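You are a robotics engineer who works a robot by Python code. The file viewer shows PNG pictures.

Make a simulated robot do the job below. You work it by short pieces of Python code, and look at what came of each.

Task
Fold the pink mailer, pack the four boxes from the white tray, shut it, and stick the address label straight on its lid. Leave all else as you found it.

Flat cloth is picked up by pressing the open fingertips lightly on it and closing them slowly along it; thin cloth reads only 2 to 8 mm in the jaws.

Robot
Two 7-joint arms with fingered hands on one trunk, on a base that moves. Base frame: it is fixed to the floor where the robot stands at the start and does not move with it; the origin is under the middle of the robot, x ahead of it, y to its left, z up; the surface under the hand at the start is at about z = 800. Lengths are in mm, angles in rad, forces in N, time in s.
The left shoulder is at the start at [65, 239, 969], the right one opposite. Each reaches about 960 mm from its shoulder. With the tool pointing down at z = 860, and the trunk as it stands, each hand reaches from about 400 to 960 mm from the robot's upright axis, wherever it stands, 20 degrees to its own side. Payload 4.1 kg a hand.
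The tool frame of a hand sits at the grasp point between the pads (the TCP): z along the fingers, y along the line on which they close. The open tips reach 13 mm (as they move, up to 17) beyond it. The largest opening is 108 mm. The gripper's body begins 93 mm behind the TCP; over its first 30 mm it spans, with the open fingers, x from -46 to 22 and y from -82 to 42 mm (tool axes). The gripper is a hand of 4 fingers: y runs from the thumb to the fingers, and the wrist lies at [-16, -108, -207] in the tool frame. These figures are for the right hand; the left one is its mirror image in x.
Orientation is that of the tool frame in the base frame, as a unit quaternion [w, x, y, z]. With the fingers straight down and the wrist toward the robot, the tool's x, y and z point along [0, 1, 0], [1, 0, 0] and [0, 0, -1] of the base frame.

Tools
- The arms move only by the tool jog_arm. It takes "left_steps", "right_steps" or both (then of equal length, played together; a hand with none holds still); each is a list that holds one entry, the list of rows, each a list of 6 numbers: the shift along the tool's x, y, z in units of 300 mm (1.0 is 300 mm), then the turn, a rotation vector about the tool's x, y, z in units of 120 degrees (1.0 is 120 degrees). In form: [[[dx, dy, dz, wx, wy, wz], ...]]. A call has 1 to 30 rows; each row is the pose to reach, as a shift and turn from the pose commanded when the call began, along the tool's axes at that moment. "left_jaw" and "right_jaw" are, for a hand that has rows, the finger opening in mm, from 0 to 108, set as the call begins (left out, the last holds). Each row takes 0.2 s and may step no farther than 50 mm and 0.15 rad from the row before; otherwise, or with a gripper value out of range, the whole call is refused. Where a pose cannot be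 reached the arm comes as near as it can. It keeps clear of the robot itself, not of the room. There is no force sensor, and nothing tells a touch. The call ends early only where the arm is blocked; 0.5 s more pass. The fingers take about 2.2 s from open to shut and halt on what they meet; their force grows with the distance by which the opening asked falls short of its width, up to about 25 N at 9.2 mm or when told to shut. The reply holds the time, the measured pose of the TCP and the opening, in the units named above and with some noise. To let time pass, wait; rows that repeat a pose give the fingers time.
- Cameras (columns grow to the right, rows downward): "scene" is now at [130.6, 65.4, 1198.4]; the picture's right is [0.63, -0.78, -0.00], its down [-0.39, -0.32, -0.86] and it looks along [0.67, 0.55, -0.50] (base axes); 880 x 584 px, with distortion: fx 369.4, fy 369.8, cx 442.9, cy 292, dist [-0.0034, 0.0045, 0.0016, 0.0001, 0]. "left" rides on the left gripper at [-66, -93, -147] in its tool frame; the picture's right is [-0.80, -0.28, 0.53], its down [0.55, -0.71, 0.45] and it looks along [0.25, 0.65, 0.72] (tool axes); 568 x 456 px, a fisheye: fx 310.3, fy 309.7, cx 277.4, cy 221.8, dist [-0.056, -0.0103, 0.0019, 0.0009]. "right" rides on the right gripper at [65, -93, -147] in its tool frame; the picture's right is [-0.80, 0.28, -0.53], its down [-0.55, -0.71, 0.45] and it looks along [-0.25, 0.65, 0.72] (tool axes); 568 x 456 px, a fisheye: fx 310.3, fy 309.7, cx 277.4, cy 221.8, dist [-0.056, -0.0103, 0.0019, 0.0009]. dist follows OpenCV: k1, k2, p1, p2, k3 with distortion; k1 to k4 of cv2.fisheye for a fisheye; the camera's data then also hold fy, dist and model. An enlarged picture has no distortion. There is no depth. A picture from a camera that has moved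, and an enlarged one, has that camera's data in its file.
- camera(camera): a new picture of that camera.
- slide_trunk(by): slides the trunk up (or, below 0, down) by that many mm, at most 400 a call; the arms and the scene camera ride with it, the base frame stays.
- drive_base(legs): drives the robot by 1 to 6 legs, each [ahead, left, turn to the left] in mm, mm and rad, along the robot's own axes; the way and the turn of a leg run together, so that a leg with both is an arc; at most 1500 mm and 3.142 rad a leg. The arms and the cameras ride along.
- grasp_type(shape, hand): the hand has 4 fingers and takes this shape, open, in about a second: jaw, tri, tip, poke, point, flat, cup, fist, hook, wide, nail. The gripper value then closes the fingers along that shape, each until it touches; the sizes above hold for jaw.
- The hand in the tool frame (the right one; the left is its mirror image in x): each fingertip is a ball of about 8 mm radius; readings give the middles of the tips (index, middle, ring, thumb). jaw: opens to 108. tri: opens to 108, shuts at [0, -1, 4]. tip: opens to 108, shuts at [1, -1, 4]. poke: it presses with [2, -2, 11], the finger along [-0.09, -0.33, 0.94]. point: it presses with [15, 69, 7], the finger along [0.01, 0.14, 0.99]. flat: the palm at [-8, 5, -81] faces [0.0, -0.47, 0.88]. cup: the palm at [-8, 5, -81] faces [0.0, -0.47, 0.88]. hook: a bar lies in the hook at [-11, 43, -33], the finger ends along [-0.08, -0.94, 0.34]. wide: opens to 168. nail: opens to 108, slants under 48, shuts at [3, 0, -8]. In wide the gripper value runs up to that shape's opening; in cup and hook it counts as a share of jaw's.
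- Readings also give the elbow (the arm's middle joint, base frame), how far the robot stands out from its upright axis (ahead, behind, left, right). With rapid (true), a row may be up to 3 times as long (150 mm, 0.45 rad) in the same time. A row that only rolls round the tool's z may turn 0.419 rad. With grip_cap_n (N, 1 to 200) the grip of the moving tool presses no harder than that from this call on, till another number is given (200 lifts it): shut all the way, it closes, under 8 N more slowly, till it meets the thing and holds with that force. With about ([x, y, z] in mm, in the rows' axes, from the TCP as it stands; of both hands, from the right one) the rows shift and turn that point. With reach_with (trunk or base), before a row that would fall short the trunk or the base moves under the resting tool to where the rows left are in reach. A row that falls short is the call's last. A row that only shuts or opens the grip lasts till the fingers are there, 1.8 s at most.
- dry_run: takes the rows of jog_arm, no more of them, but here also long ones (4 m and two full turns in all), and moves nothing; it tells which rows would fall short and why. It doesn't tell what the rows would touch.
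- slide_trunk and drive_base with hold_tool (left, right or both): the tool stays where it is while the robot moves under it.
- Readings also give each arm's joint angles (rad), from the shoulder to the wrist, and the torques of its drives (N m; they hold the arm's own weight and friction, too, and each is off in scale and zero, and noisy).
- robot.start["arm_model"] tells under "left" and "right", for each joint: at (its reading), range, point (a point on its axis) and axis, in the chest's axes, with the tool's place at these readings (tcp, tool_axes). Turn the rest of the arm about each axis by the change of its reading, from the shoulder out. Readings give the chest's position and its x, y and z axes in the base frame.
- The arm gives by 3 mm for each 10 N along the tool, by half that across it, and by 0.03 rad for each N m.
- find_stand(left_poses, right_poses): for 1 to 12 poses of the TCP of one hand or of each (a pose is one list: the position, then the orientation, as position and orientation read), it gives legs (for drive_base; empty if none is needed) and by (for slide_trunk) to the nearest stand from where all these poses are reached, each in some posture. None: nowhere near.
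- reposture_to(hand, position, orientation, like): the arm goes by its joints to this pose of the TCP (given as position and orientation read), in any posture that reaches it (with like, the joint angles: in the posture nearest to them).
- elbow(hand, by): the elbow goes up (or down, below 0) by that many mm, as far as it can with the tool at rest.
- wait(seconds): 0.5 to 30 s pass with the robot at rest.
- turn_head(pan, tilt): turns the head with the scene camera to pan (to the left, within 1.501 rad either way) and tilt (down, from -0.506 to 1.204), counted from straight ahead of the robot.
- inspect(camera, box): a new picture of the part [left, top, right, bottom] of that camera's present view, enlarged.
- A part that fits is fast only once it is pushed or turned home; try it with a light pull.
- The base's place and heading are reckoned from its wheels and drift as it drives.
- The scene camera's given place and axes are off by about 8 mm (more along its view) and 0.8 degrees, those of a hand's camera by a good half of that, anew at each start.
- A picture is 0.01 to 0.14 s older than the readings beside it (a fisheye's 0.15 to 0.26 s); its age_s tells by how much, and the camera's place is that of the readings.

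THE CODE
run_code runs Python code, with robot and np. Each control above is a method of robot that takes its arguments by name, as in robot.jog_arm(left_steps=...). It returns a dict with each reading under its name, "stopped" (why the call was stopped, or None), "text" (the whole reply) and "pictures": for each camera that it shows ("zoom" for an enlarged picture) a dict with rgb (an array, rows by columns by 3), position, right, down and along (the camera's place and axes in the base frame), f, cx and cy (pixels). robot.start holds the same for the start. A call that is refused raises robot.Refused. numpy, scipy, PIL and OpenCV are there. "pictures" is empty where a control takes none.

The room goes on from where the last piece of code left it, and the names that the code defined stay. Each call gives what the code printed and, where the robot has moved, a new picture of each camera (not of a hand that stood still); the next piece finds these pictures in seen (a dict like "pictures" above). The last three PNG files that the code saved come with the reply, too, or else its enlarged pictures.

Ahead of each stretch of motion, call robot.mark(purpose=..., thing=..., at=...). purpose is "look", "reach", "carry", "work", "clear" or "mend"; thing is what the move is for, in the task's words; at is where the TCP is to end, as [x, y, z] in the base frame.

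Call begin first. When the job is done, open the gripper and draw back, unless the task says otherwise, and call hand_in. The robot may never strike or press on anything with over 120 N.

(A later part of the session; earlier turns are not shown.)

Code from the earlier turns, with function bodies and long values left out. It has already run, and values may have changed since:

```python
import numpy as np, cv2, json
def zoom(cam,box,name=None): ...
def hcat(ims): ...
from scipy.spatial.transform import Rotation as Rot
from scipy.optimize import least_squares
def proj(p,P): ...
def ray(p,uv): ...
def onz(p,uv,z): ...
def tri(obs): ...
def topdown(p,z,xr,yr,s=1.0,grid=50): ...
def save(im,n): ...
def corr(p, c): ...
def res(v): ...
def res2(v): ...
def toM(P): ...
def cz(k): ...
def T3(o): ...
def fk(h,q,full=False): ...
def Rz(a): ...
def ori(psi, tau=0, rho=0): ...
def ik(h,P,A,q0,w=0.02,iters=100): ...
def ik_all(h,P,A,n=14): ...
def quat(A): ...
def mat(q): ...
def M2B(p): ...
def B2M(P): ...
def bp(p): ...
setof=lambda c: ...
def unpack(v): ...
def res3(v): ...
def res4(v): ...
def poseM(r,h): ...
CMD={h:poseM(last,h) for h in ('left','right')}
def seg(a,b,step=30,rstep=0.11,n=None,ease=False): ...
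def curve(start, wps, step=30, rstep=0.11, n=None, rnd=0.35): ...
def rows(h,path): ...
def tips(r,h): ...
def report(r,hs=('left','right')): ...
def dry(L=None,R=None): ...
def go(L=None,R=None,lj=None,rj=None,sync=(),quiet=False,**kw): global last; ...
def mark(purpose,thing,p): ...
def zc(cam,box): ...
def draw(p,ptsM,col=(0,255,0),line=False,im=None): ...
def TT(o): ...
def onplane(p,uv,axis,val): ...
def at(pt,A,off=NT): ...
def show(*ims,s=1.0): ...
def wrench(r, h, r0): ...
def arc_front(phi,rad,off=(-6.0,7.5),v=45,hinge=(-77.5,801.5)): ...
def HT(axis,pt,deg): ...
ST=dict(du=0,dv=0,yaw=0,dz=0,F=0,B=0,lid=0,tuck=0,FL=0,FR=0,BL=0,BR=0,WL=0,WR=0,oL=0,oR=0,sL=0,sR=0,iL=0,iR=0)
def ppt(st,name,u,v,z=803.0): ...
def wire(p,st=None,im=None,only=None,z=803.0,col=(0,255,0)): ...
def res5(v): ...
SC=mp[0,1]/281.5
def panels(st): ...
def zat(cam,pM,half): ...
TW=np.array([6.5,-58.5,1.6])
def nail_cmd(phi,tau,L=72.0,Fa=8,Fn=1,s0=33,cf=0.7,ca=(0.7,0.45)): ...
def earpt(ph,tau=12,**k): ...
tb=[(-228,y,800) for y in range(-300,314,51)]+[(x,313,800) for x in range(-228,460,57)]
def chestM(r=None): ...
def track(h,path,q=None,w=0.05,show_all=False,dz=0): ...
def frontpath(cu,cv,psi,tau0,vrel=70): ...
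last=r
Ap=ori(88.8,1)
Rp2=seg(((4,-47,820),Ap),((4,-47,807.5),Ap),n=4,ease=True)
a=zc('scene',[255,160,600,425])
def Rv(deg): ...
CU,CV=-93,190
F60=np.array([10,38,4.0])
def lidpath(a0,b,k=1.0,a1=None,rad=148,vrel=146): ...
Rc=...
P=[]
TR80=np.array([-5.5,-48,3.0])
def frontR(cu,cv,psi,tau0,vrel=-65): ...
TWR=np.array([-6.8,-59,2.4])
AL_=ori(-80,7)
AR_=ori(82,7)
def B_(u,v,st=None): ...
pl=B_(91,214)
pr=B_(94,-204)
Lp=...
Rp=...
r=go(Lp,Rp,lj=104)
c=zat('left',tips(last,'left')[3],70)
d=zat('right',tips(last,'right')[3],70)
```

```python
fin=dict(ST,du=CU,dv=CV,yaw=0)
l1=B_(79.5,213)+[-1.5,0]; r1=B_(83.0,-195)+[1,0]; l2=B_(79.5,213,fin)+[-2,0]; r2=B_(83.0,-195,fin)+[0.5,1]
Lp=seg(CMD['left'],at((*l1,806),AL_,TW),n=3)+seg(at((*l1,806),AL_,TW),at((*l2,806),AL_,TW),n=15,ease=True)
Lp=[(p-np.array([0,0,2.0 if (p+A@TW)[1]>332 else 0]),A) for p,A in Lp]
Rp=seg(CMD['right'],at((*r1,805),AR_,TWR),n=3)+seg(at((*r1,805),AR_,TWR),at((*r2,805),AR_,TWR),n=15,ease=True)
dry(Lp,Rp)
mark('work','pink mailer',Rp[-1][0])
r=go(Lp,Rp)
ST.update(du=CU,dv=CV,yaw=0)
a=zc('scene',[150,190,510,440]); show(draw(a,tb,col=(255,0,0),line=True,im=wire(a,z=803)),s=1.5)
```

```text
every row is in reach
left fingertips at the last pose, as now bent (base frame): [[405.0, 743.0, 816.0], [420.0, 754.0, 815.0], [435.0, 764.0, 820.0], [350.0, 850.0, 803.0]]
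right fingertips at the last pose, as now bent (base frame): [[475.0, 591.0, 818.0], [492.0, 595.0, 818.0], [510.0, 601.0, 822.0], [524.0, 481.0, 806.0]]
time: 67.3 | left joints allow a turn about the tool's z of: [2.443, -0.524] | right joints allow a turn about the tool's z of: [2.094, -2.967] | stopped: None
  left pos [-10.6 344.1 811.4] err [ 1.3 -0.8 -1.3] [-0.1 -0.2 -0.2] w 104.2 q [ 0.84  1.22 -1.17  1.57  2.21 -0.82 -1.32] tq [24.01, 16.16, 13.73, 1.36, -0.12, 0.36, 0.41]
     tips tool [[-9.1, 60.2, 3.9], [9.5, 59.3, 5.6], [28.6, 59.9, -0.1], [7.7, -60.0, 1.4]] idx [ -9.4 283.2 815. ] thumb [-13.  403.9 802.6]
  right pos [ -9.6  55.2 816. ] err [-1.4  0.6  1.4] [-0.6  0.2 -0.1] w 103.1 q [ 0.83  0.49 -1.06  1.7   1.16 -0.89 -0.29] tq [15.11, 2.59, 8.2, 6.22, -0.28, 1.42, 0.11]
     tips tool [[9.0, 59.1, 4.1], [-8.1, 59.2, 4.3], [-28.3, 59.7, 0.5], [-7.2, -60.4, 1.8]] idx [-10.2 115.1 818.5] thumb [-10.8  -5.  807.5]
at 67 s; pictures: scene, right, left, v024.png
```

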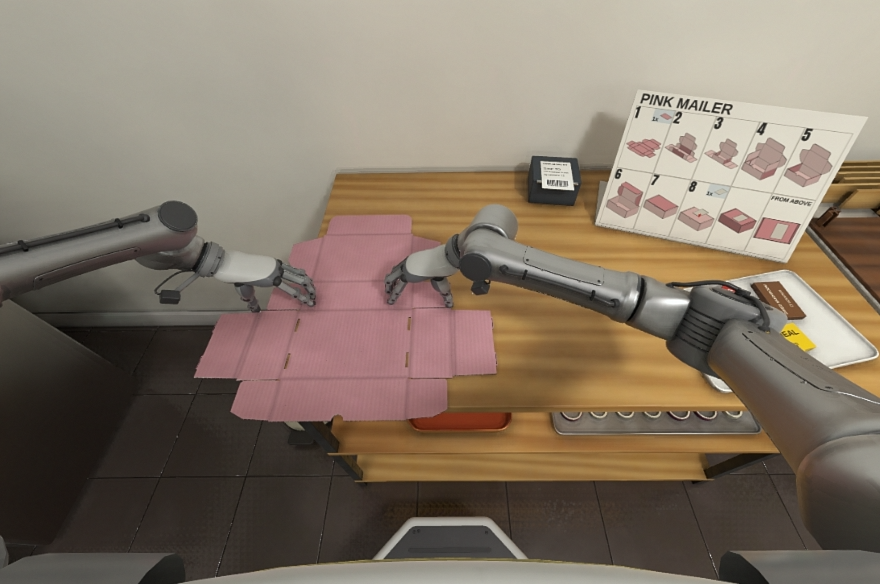

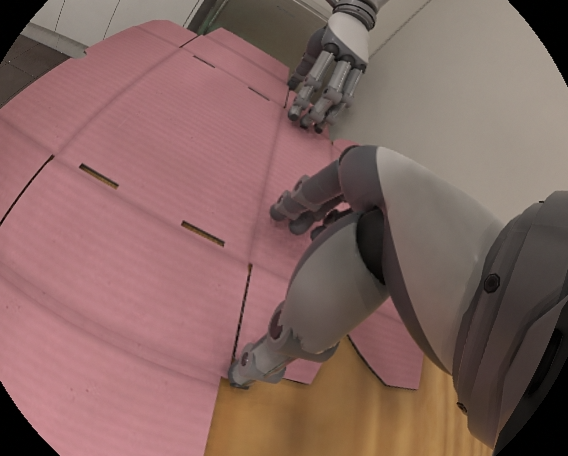

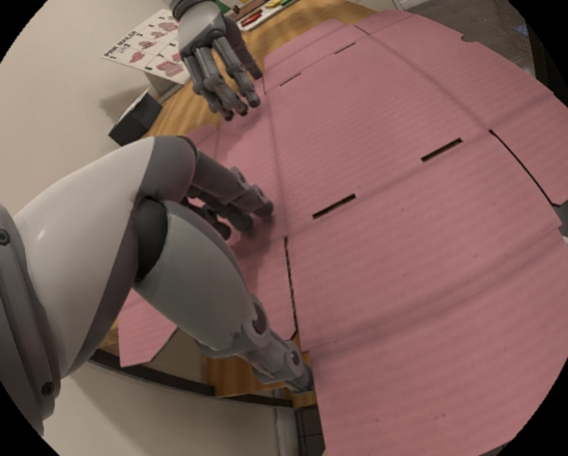

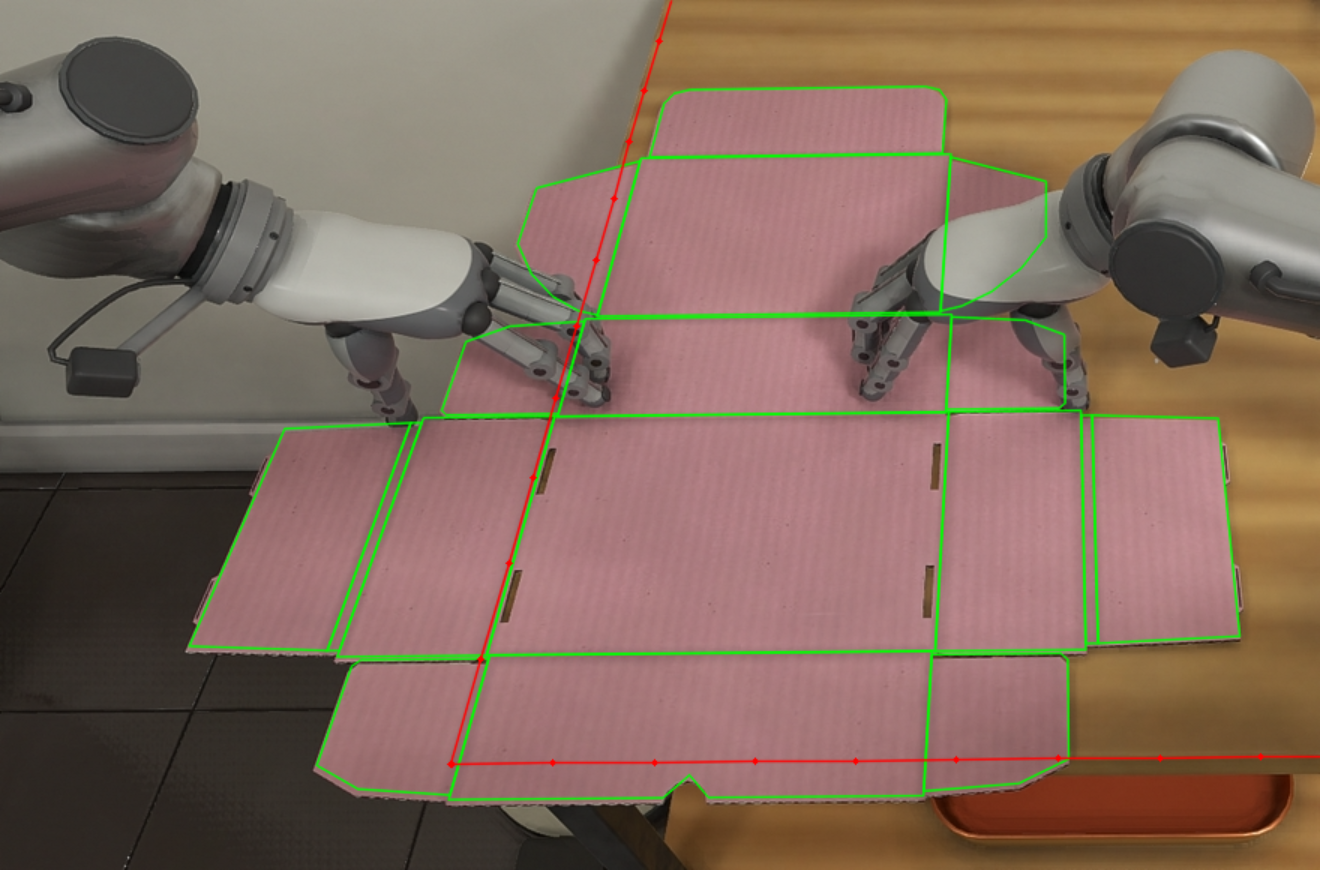

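```python
ST.update(du=-93.7,dv=190.3); CU,CV=ST['du'],ST['dv']
TR50=np.array([-3.5,-33,3.5])
pinL=(CU+12,CV+52,807.0); ApL=ori(-90,1)
pL0,_=CMD['left']; pR0,_=CMD['right']
Lp=curve(CMD['left'],[(pL0+[5,0,32],AL_),((pinL[0]+10,pinL[1]+12,840),ori(-88,2)),((pinL[0],pinL[1],820),ApL)],step=28)
Lp+=seg(Lp[-1],(pinL,ApL),n=3)
Af=ori(10,45); vf=CV-80
Rp=curve(CMD['right'],[(pR0+[5,-5,40],AR_),((-130,70,895),ori(45,25)),at((-263,vf-3,850),ori(12,43),TR50),at((-262,vf-3,789),Af,TR50)],step=34)
Rp+=seg(Rp[-1],at((-241,vf,789),Af,TR50),n=3)
print(len(Lp),len(Rp)); dry((Lp+[Lp[-1]]*30)[:len(Rp)],Rp)
mark('reach','pink mailer front wall',Rp[-4][0])
r=go(Lp[:2],Rp[:2],quiet=True)
r=go(Lp[2:],Rp[2:-3],lj=90,rj=50); Rrest=Rp[-3:]
d=zat('right',tips(last,'right')[3]+[10,0,0],80); c=zat('left',tips(last,'right')[3],50); show(wire(d,z=803),wire(c,z=803),s=1.3)
```

```text
10 21
every row is in reach
left fingertips at the last pose, as now bent (base frame): [[374.0, 617.0, 804.0], [391.0, 626.0, 803.0], [408.0, 632.0, 808.0], [339.0, 732.0, 804.0]]
right fingertips at the last pose, as now bent (base frame): [[313.0, 537.0, 855.0], [323.0, 522.0, 854.0], [332.0, 505.0, 858.0], [251.0, 475.0, 772.0]]
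time: 72.7 | left joints allow a turn about the tool's z of: [3.491, -0.175] | right joints allow a turn about the tool's z of: [0.349, -4.363] | stopped: None
  left pos [-80.1 240.6 815.3] err [ 1.6 -1.7  8.3] [ 0.1 -0.5  0.2] w 88.6 q [ 0.98  1.21 -1.42  1.96  1.83 -0.64 -0.92] tq [13.6, 9.93, 5.86, -1.11, -0.8, 0.35, -0.15]
     tips tool [[-8.9, 51.0, 3.8], [10.3, 53.0, 3.9], [27.1, 53.7, 0.3], [6.2, -53.3, 2.1]] idx [-88.8 189.5 812.3] thumb [-74.1 293.9 812.4]
  right pos [-243.1  114.7  816. ] err [-1.1  0.3  1.2] [-0.4  0.   0.1] w 49.5 q [-0.26  0.07 -1.18  1.71 -1.61 -0.93  1.49] tq [0.63, -10.89, -2.23, 11.36, -1.03, 0.17, 0.14]
     tips tool [[7.4, 32.4, 4.1], [-9.0, 32.8, 4.9], [-26.9, 33.1, -0.1], [-3.0, -32.5, 2.9]] idx [-219.   126.6  835.9] thumb [-263.2  107.9  791. ]
at 73 s; pictures: scene, right, left, v025.png
```

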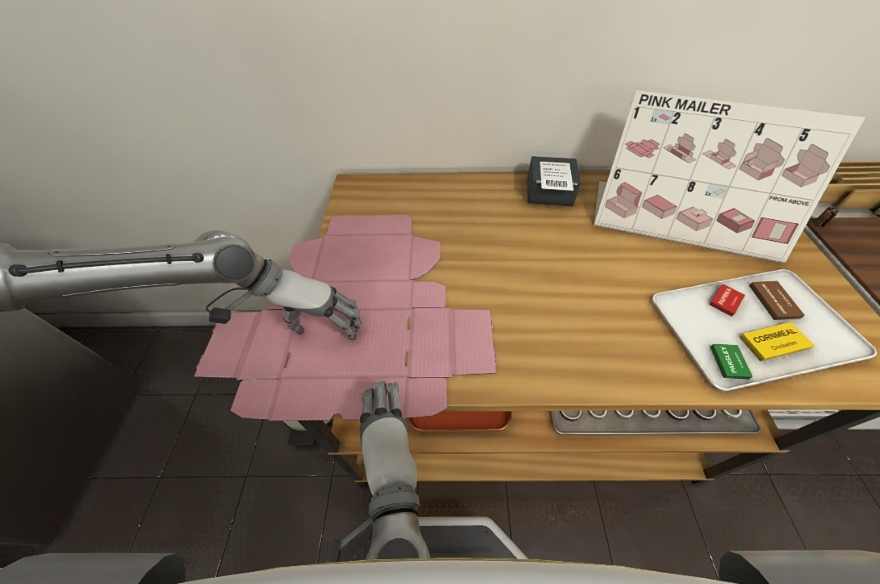

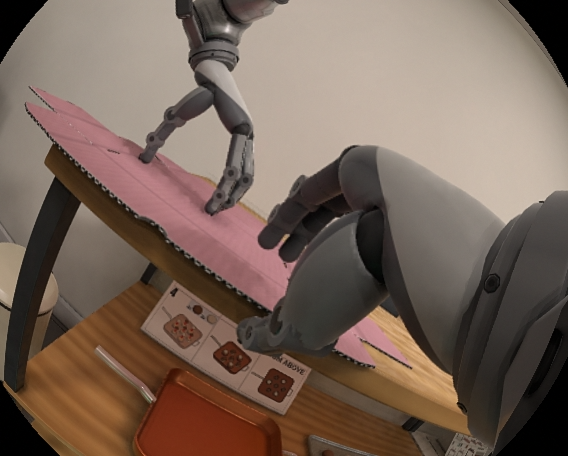

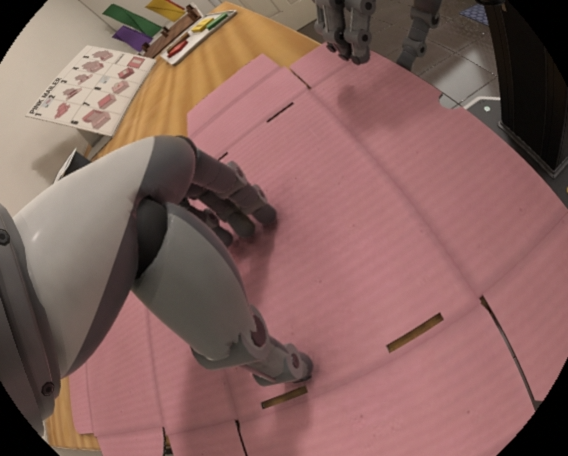

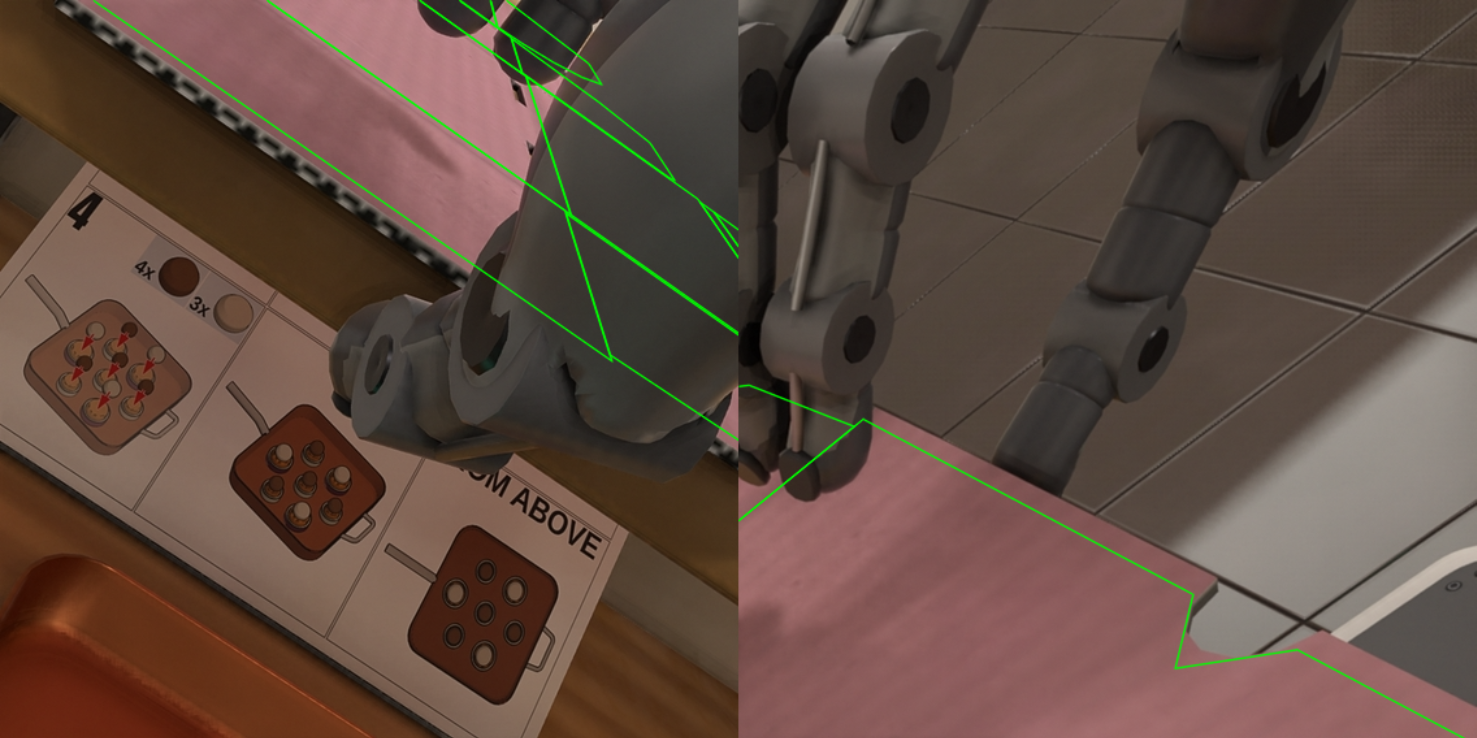

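```python
def fpt(ph,rad,t,gap=8.5):
    a=np.radians(ph); return at((CU-77.3-rad*np.cos(a)-gap*np.sin(a),vf,801.5+rad*np.sin(a)-gap*np.cos(a)),ori(10,t),TR50)
Rp=[at((-254,vf-2,787),Af,TR50),at((-246,vf-1,787),Af,TR50),at((-241,vf,788),Af,TR50)]
for ph in (0,6,14,24,35,47,59,71,83,94,103,108,108):
    Rp.append(fpt(ph,np.interp(ph,[0,10,30,60],[70,69,64,59]),np.interp(ph,[0,20,108],[45,45,15])))
dry(None,Rp)
mark('work','pink mailer front wall',Rp[-1][0])
r0=last
r=go(None,Rp); print(wrench(r,'right',r0).round(1))
a=zc('scene',[200,300,470,430]); c=zat('left',(CU-70,CV-50,850),110)
st=dict(ST,F=108); show(wire(a,st,z=803),wire(c,st,z=803),s=1.15)
```

```text
every row is in reach
right fingertips at the last pose, as now bent (base frame): [[384.0, 568.0, 877.0], [394.0, 555.0, 877.0], [404.0, 540.0, 881.0], [338.0, 523.0, 861.0]]
time: 77.3 | right joints allow a turn about the tool's z of: [0.524, -5.411] | stopped: None
  right pos [-133.6  121.2  874. ] err [-2.7  2.1  1.8] [0.1 0.2 0.2] w 48.6 q [ 0.55  0.1  -1.32  1.97 -0.34 -1.72  1.26] tq [11.72, -6.57, 7.0, 8.83, -1.94, 1.03, 0.07]
     tips tool [[7.4, 32.4, 4.1], [-9.0, 32.8, 4.9], [-26.9, 33.1, -0.1], [-3.3, -32.1, 3.1]] idx [-103.1  134.2  878.4] thumb [-162.8  112.6  862.8]
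[-19.1  -4.8   3.6]
at 77 s; pictures: scene, right, v026.png
```

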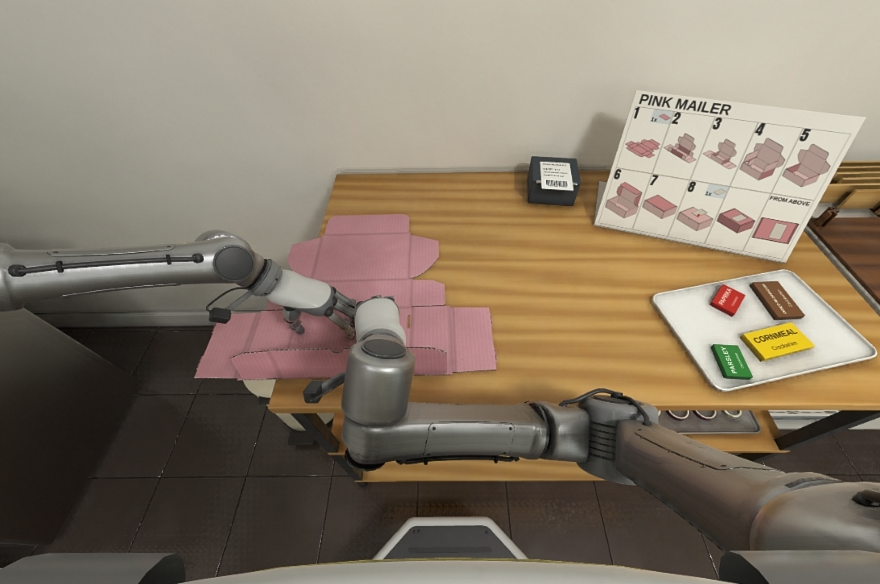

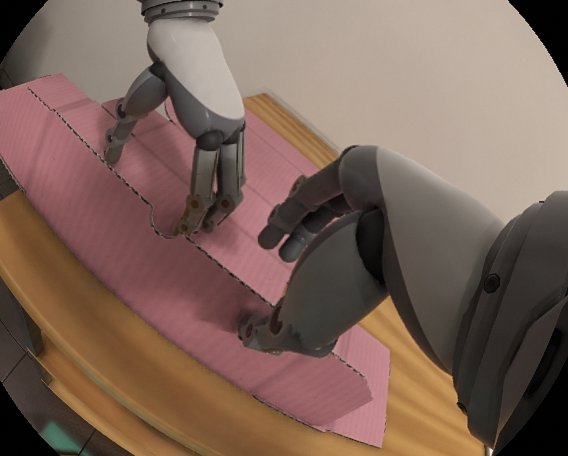

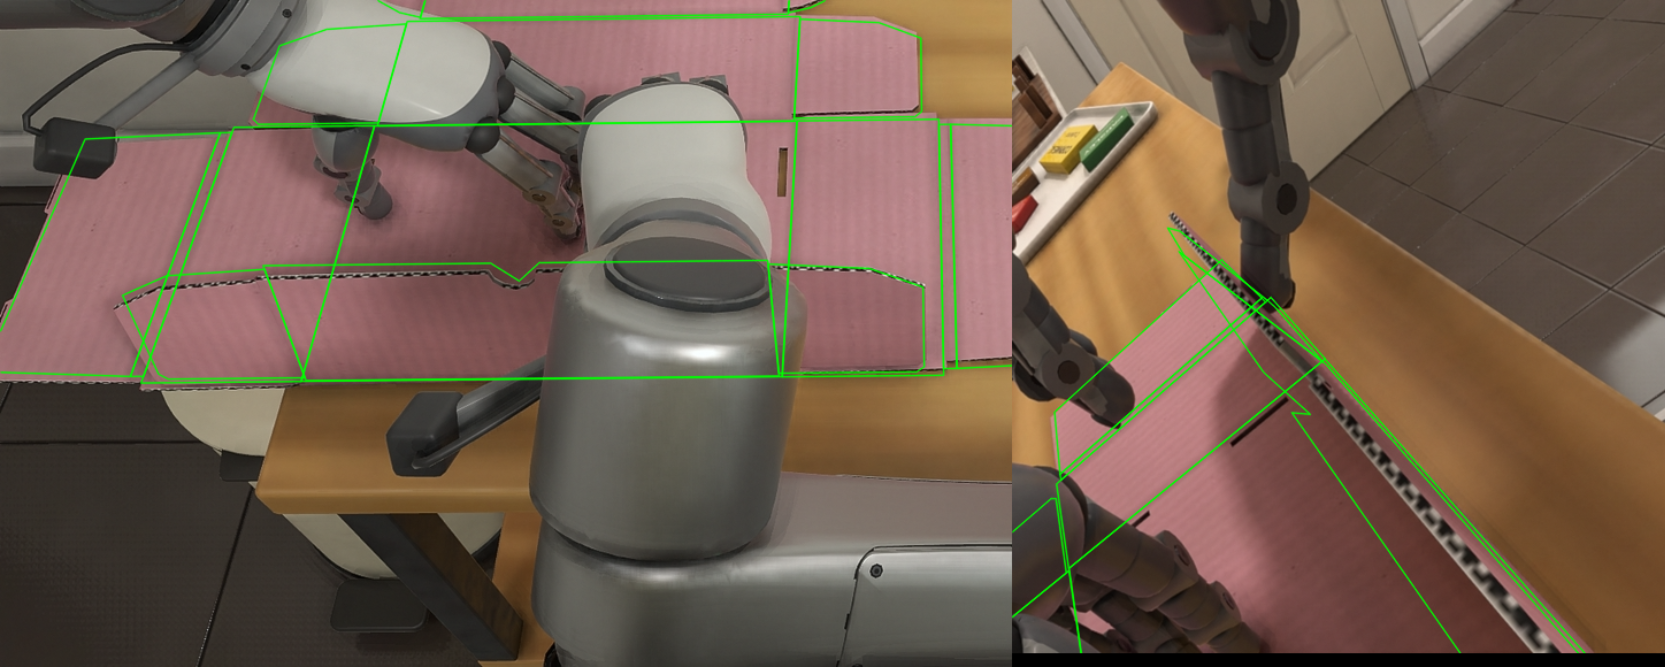

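```python
def fit(ob,keys,st=None,prior=None,verbose=True):
    st=dict(st or ST)
    def f(x):
        s=dict(st); s.update(zip(keys,x)); P=panels(s); o=[]
        for p,name,pt,uv in ob:
            X=(P[name][0]@[pt[0]*SC,pt[1]*SC,pt[2] if len(pt)>2 else 803,1])[:3]; W=M2B(X)
            o+=list((proj(p,W)[0]-uv)*((W-p['position'])@p['along'])/p['f'])
        return np.array(o)
    s=least_squares(f,[st[k] for k in keys]); st.update(zip(keys,[float(x) for x in s.x]))
    if verbose: print({k:round(st[k],1) for k in keys},'rms mm',round(float(np.sqrt(np.mean(s.fun**2))),2))
    return st
s_=1.15
ob=[(a,'FL',(-136.4,189.8,801.5),np.array([116,306])/s_),(a,'FR',(-136.4,-189.8,801.5),np.array([924,285])/s_),(a,'oL',(-77.6,199.4),np.array([141,386])/s_),(a,'oR',(77.6,-199.4),np.array([938,114])/s_),(a,'oR',(-77.6,-199.4),np.array([943,369])/s_),(a,'base',(40.5,-114.3),np.array([783,172])/s_),(a,'F',(-143,0,801.5),np.array([515,286])/s_)]
st1=fit(ob,['du','dv','yaw','F'],dict(ST,F=104))
Rp=[fpt(ph,59,t) for ph,t in [(100,16),(90,18),(80,20),(72,21)]]
mark('work','pink mailer front wall',Rp[-1][0])
r=go(None,Rp)
a=zc('scene',[200,300,470,430]); c=zat('left',(CU-70,CV-50,850),110)
st=dict(st1,F=80); show(wire(a,st,z=803),wire(c,st,z=803),s=1.15)
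```

```text
{'du': -92.9, 'dv': 190.7, 'yaw': 0.7, 'F': 105.0} rms mm 0.63
time: 78.8 | right joints allow a turn about the tool's z of: [0.524, -2.269] | stopped: None
  right pos [-169.3  121.   870.8] err [-0.5  2.1  0.7] [-0.4  0.   0.1] w 49.0 q [ 0.51  0.11 -1.44  2.   -0.51 -1.74  1.32] tq [9.49, -7.55, 5.89, 9.55, -1.48, 0.26, 0.02]
     tips tool [[7.4, 32.4, 4.1], [-9.0, 32.8, 4.9], [-26.9, 33.1, -0.1], [-3.3, -32.1, 3.1]] idx [-139.4  133.8  878.5] thumb [-197.2  112.6  856.5]
at 79 s; pictures: scene, right, v027.png
```

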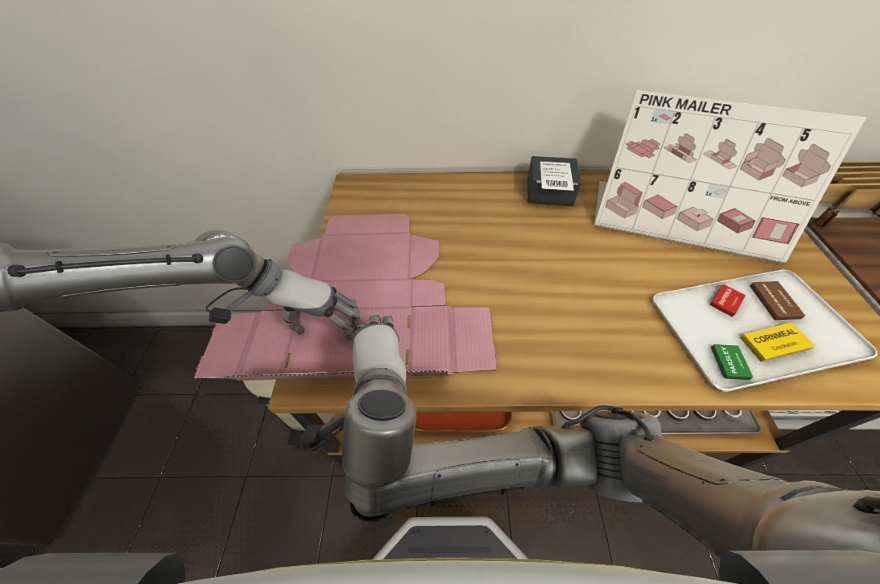

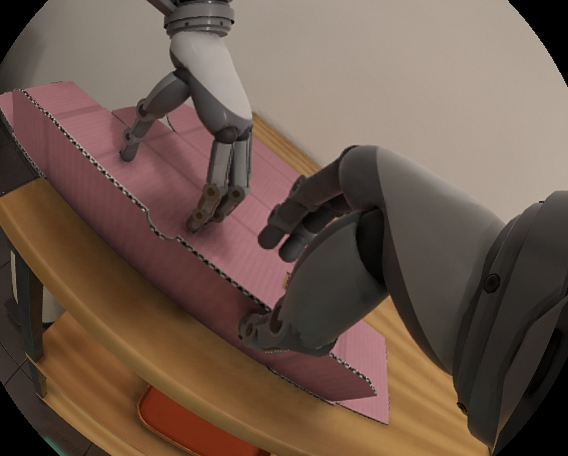

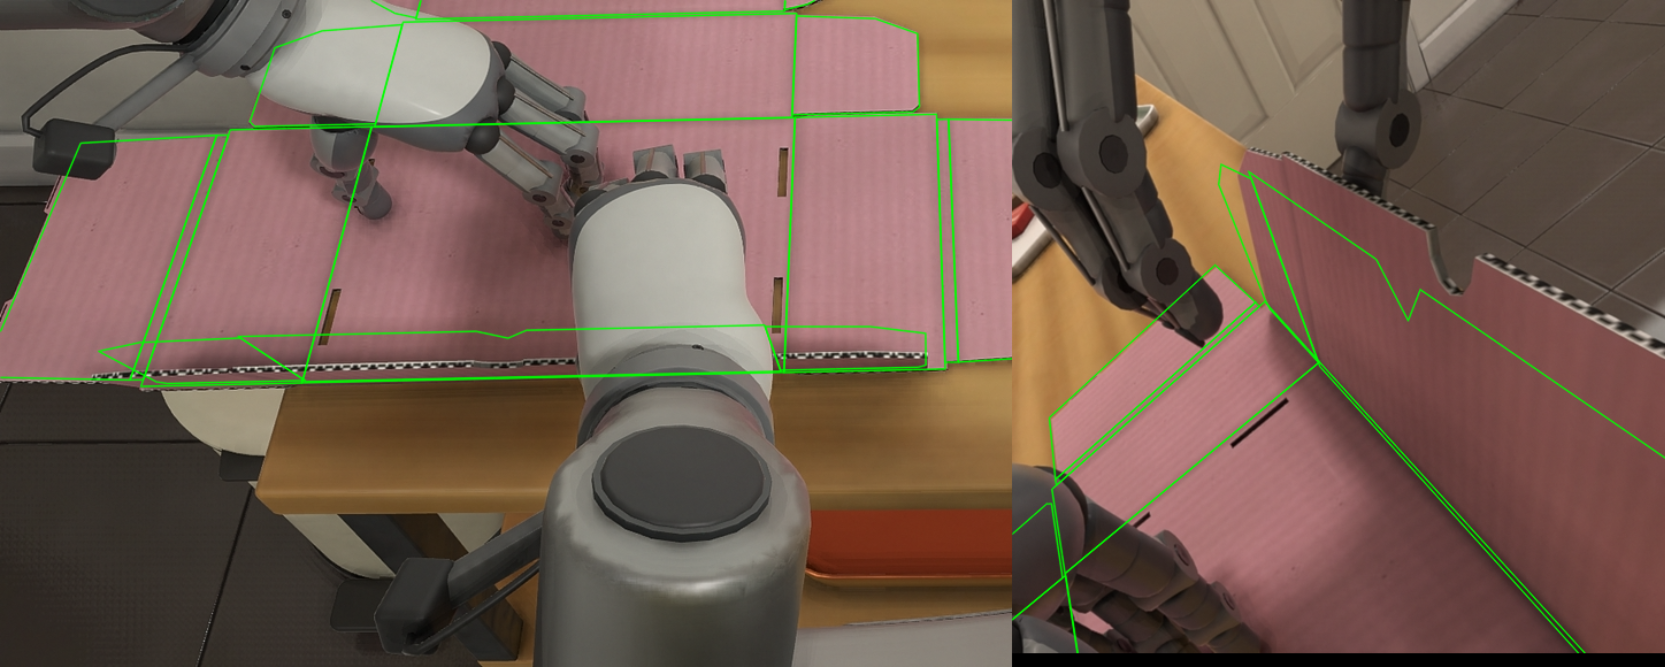

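```python
ST.update(du=-92.9,dv=190.7,yaw=0.7)
def fitF(a,pL,pR,s=1.15):
    return fit([(a,'FL',(-136.4,189.8,801.5),np.array(pL)/s),(a,'FR',(-136.4,-189.8,801.5),np.array(pR)/s)],['F'],dict(ST,F=70))
fitF(a,(92,377),(926,355))
Rp=[fpt(ph,59,t) for ph,t in [(63,24),(54,28),(46,31)]]
mark('work','pink mailer front wall',Rp[-1][0])
r=go(None,Rp)
a=zc('scene',[200,300,470,430]); c=zat('left',(CU-100,CV-50,850),110)
st=dict(ST,F=55); show(wire(a,st,z=803),wire(c,st,z=803),s=1.15)
```

```text
{'F': 70.6} rms mm 0.78
time: 80.0 | right joints allow a turn about the tool's z of: [0.524, -2.618] | stopped: None
  right pos [-192.3  119.1  857.6] err [ 0.3  0.8 -0.4] [-0.3  0.1 -0.2] w 49.3 q [ 0.47  0.14 -1.58  1.94 -0.75 -1.7   1.43] tq [8.05, -7.64, 5.56, 9.81, -1.39, 0.46, 0.04]
     tips tool [[7.4, 32.4, 4.1], [-9.0, 32.8, 4.9], [-26.9, 33.1, -0.1], [-2.9, -33.1, 2.7]] idx [-164.1  131.6  870.6] thumb [-218.4  111.5  838.3]
at 80 s; pictures: scene, right, v028.png
```

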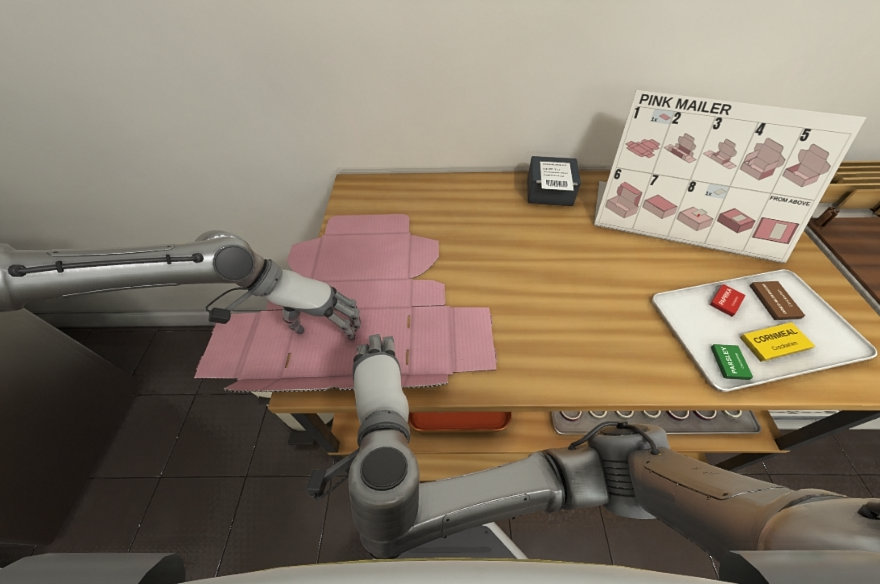

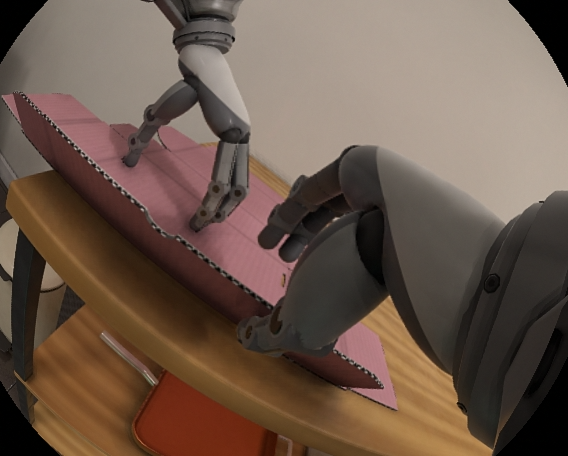

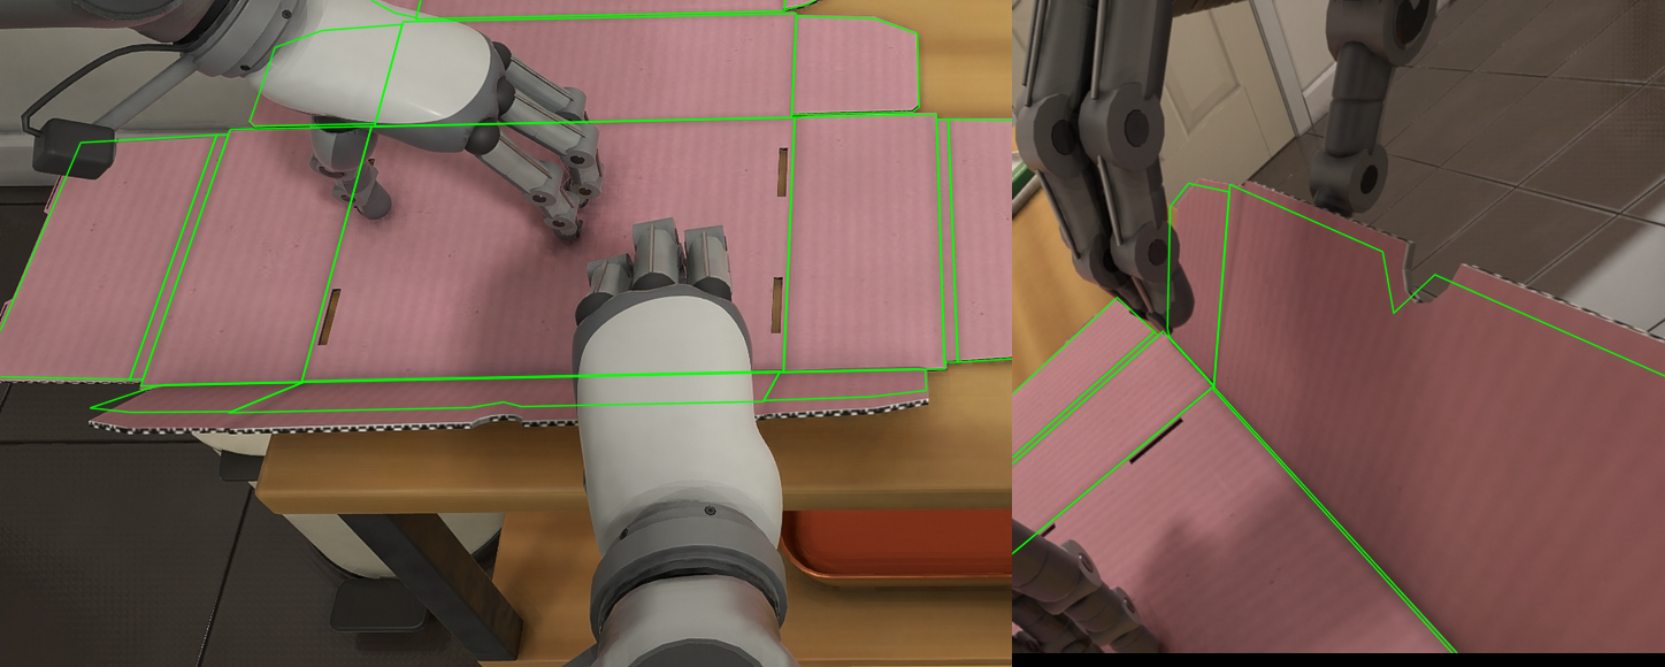

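```python
fitF(a,(89,424),(927,403))
T=tips(last,'right')
d=zat('right',T[3],50); e=zat('right',(CU-110,CV+150,830),60)
show(d['rgb'],e['rgb'],s=1.2)
```

```text
{'F': 49.9} rms mm 0.64
at 80 s; pictures: v029.png
```

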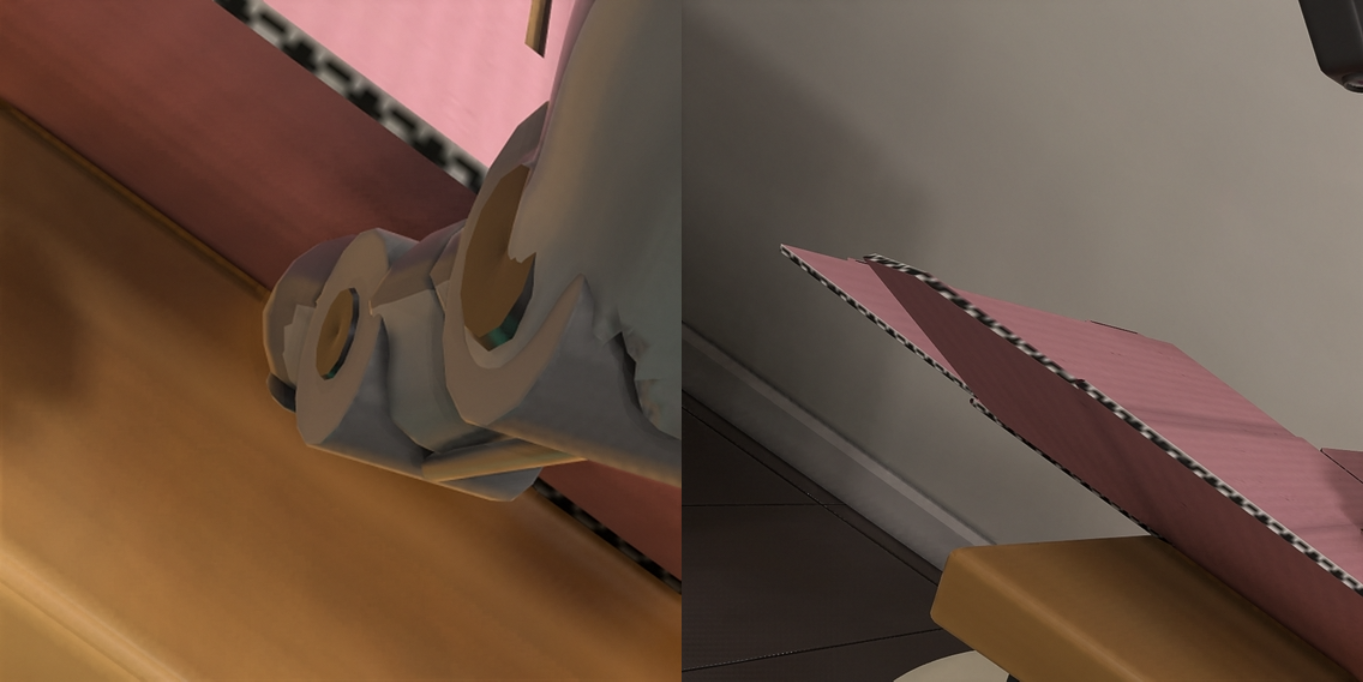

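```python
CU,CV=ST['du'],ST['dv']
Rp=[fpt(ph,np.interp(ph,[50,110,145],[59,59,56]),np.interp(ph,[46,108,146],[31,15,4])) for ph in (54,66,80,94,108,120,131,140,146,146)]
dry(None,Rp)
mark('work','pink mailer front wall',Rp[-1][0])
r=go(None,Rp)
a=zc('scene',[200,300,470,430]); c=zat('left',(CU-50,CV-50,830),110)
st=dict(ST,F=142); show(wire(a,st,z=803),wire(c,st,z=803),s=1.15)
a142=a
Rp=[fpt(ph,58,np.interp(ph,[46,108,146],[31,15,4])) for ph in (138,126,112,98,86,78)]
r=go(None,Rp)
a=zc('scene',[200,300,470,430]); c=zat('left',(CU-70,CV-50,850),110)
st=dict(ST,F=87); show(wire(a,st,z=803),wire(c,st,z=803),s=1.15)
```

```text
every row is in reach
right fingertips at the last pose, as now bent (base frame): [[415.0, 583.0, 844.0], [425.0, 569.0, 844.0], [435.0, 554.0, 848.0], [368.0, 537.0, 841.0]]
time: 82.4 | right joints allow a turn about the tool's z of: [0.524, -4.712] | stopped: None
  right pos [-99.6 120.4 850.3] err [-2.7  1.   4.6] [-0.   0.7 -0.2] w 51.0 q [ 0.59  0.07 -1.17  1.86 -0.09 -1.7   1.18] tq [12.52, -3.68, 7.15, 6.3, -1.65, 0.3, -0.06]
     tips tool [[7.4, 32.4, 4.1], [-9.0, 32.8, 4.9], [-26.9, 33.1, -0.1], [-3.1, -34.7, 2.7]] idx [-68.8 133.3 848.1] thumb [-133.1  111.5  845.6]
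time: 84.1 | right joints allow a turn about the tool's z of: [0.524, -2.443] | stopped: None
  right pos [-162.2  119.2  873.7] err [0.4 0.4 1.2] [-0.1  0.1 -0.2] w 49.8 q [ 0.52  0.12 -1.44  1.99 -0.53 -1.73  1.33] tq [9.12, -8.01, 6.05, 9.59, -1.37, 0.3, 0.02]
     tips tool [[7.4, 32.4, 4.1], [-9.0, 32.8, 4.9], [-26.9, 33.1, -0.1], [-3.1, -32.0, 2.9]] idx [-132.4  131.9  882.4] thumb [-189.7  111.3  858.7]
at 84 s; pictures: scene, right, v030.png, v031.png
```

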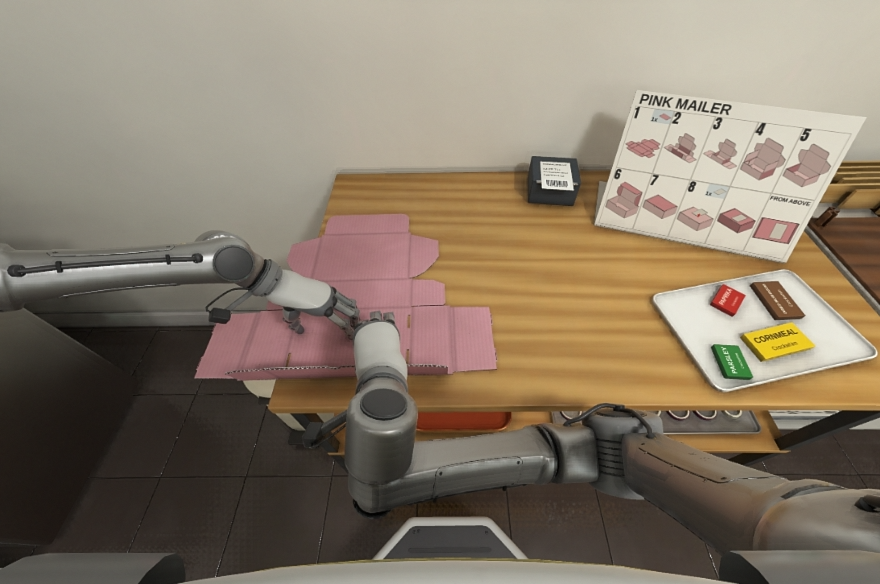

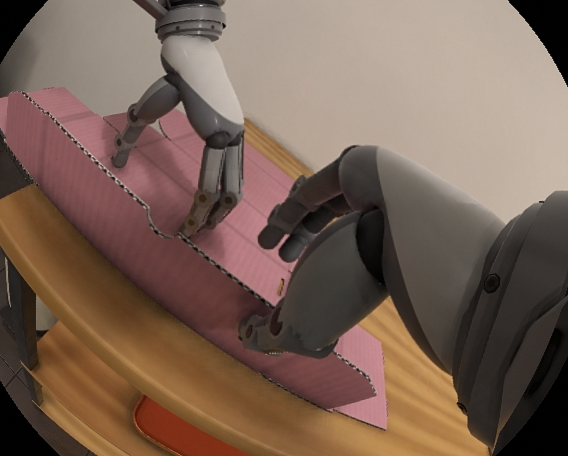

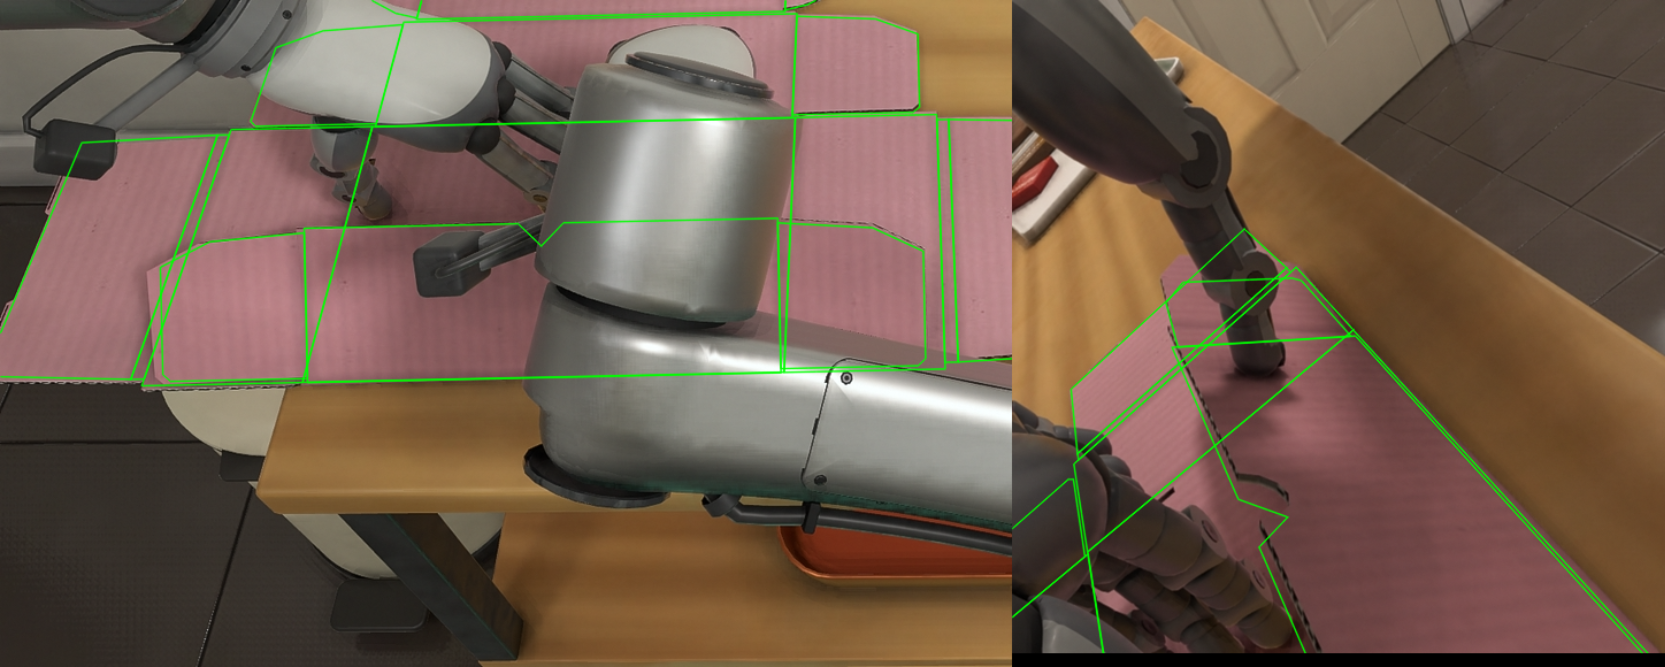

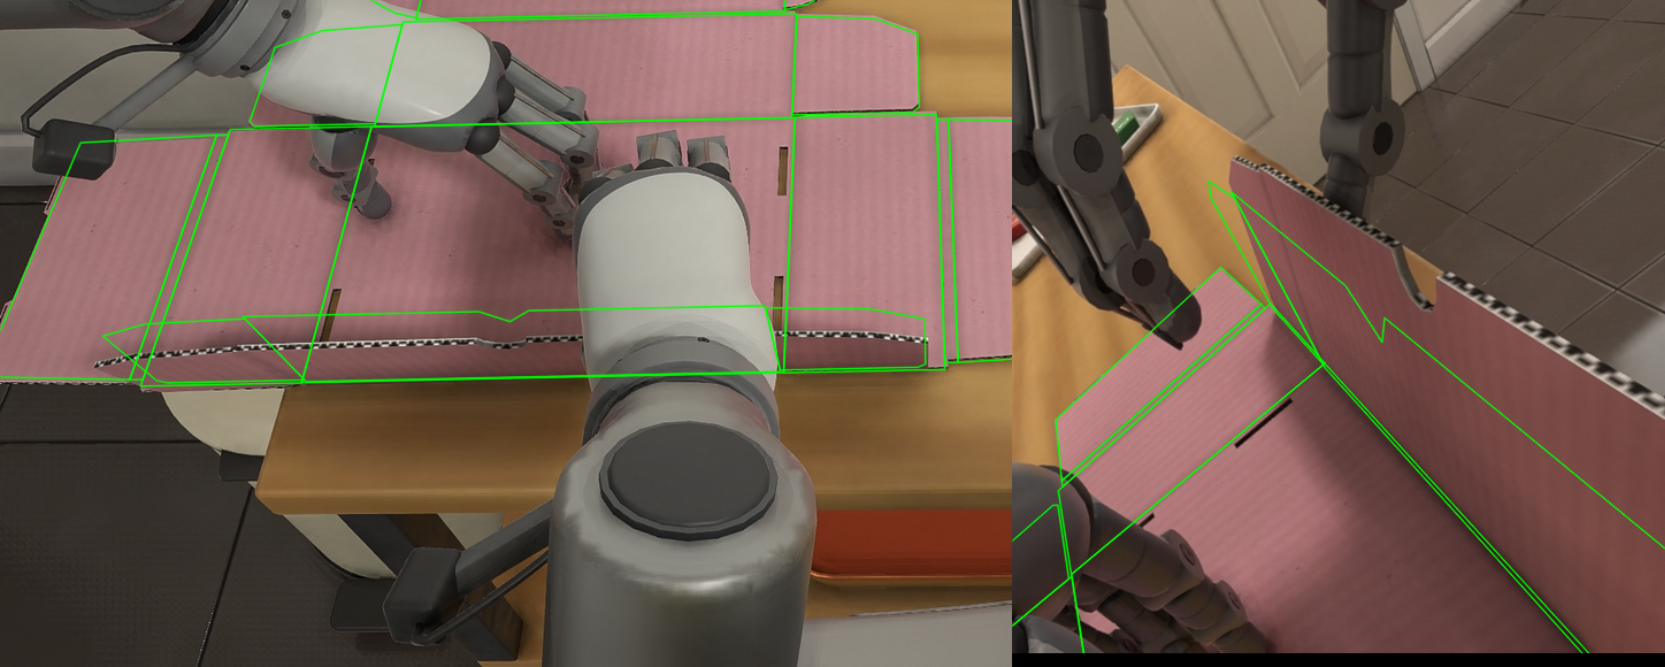

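```python
fitF(a,(95,366),(927,341))
fit([(a142,'FL',(-136.4,189.8,801.5),np.array([147,272])/1.15),(a142,'FR',(-136.4,-189.8,801.5),np.array([925,248])/1.15)],['F'],dict(ST,F=135))
Rp=[fpt(ph,58,np.interp(ph,[46,108,146],[31,15,4])) for ph in (70,62,56)]
r=go(None,Rp)
a=zc('scene',[200,300,470,430]); c=zat('left',(CU-70,CV-50,850),110)
st=dict(ST,F=65); show(wire(a,st,z=803),wire(c,st,z=803),s=1.15)
```

```text
{'F': 76.2} rms mm 1.32
{'F': 134.4} rms mm 1.8
time: 85.1 | right joints allow a turn about the tool's z of: [0.524, -2.618] | stopped: None
  right pos [-183.5  118.7  863.6] err [-0.1  0.2 -0. ] [-0.3 -0.1 -0.3] w 50.0 q [ 0.48  0.13 -1.54  1.96 -0.69 -1.71  1.4 ] tq [8.1, -7.22, 5.53, 9.91, -1.41, 0.51, 0.01]
     tips tool [[7.4, 32.4, 4.1], [-9.0, 32.8, 4.9], [-26.9, 33.1, -0.1], [-3.7, -32.4, 2.6]] idx [-154.7  131.2  875.4] thumb [-209.7  110.3  845.9]
at 85 s; pictures: scene, right, v032.png
```

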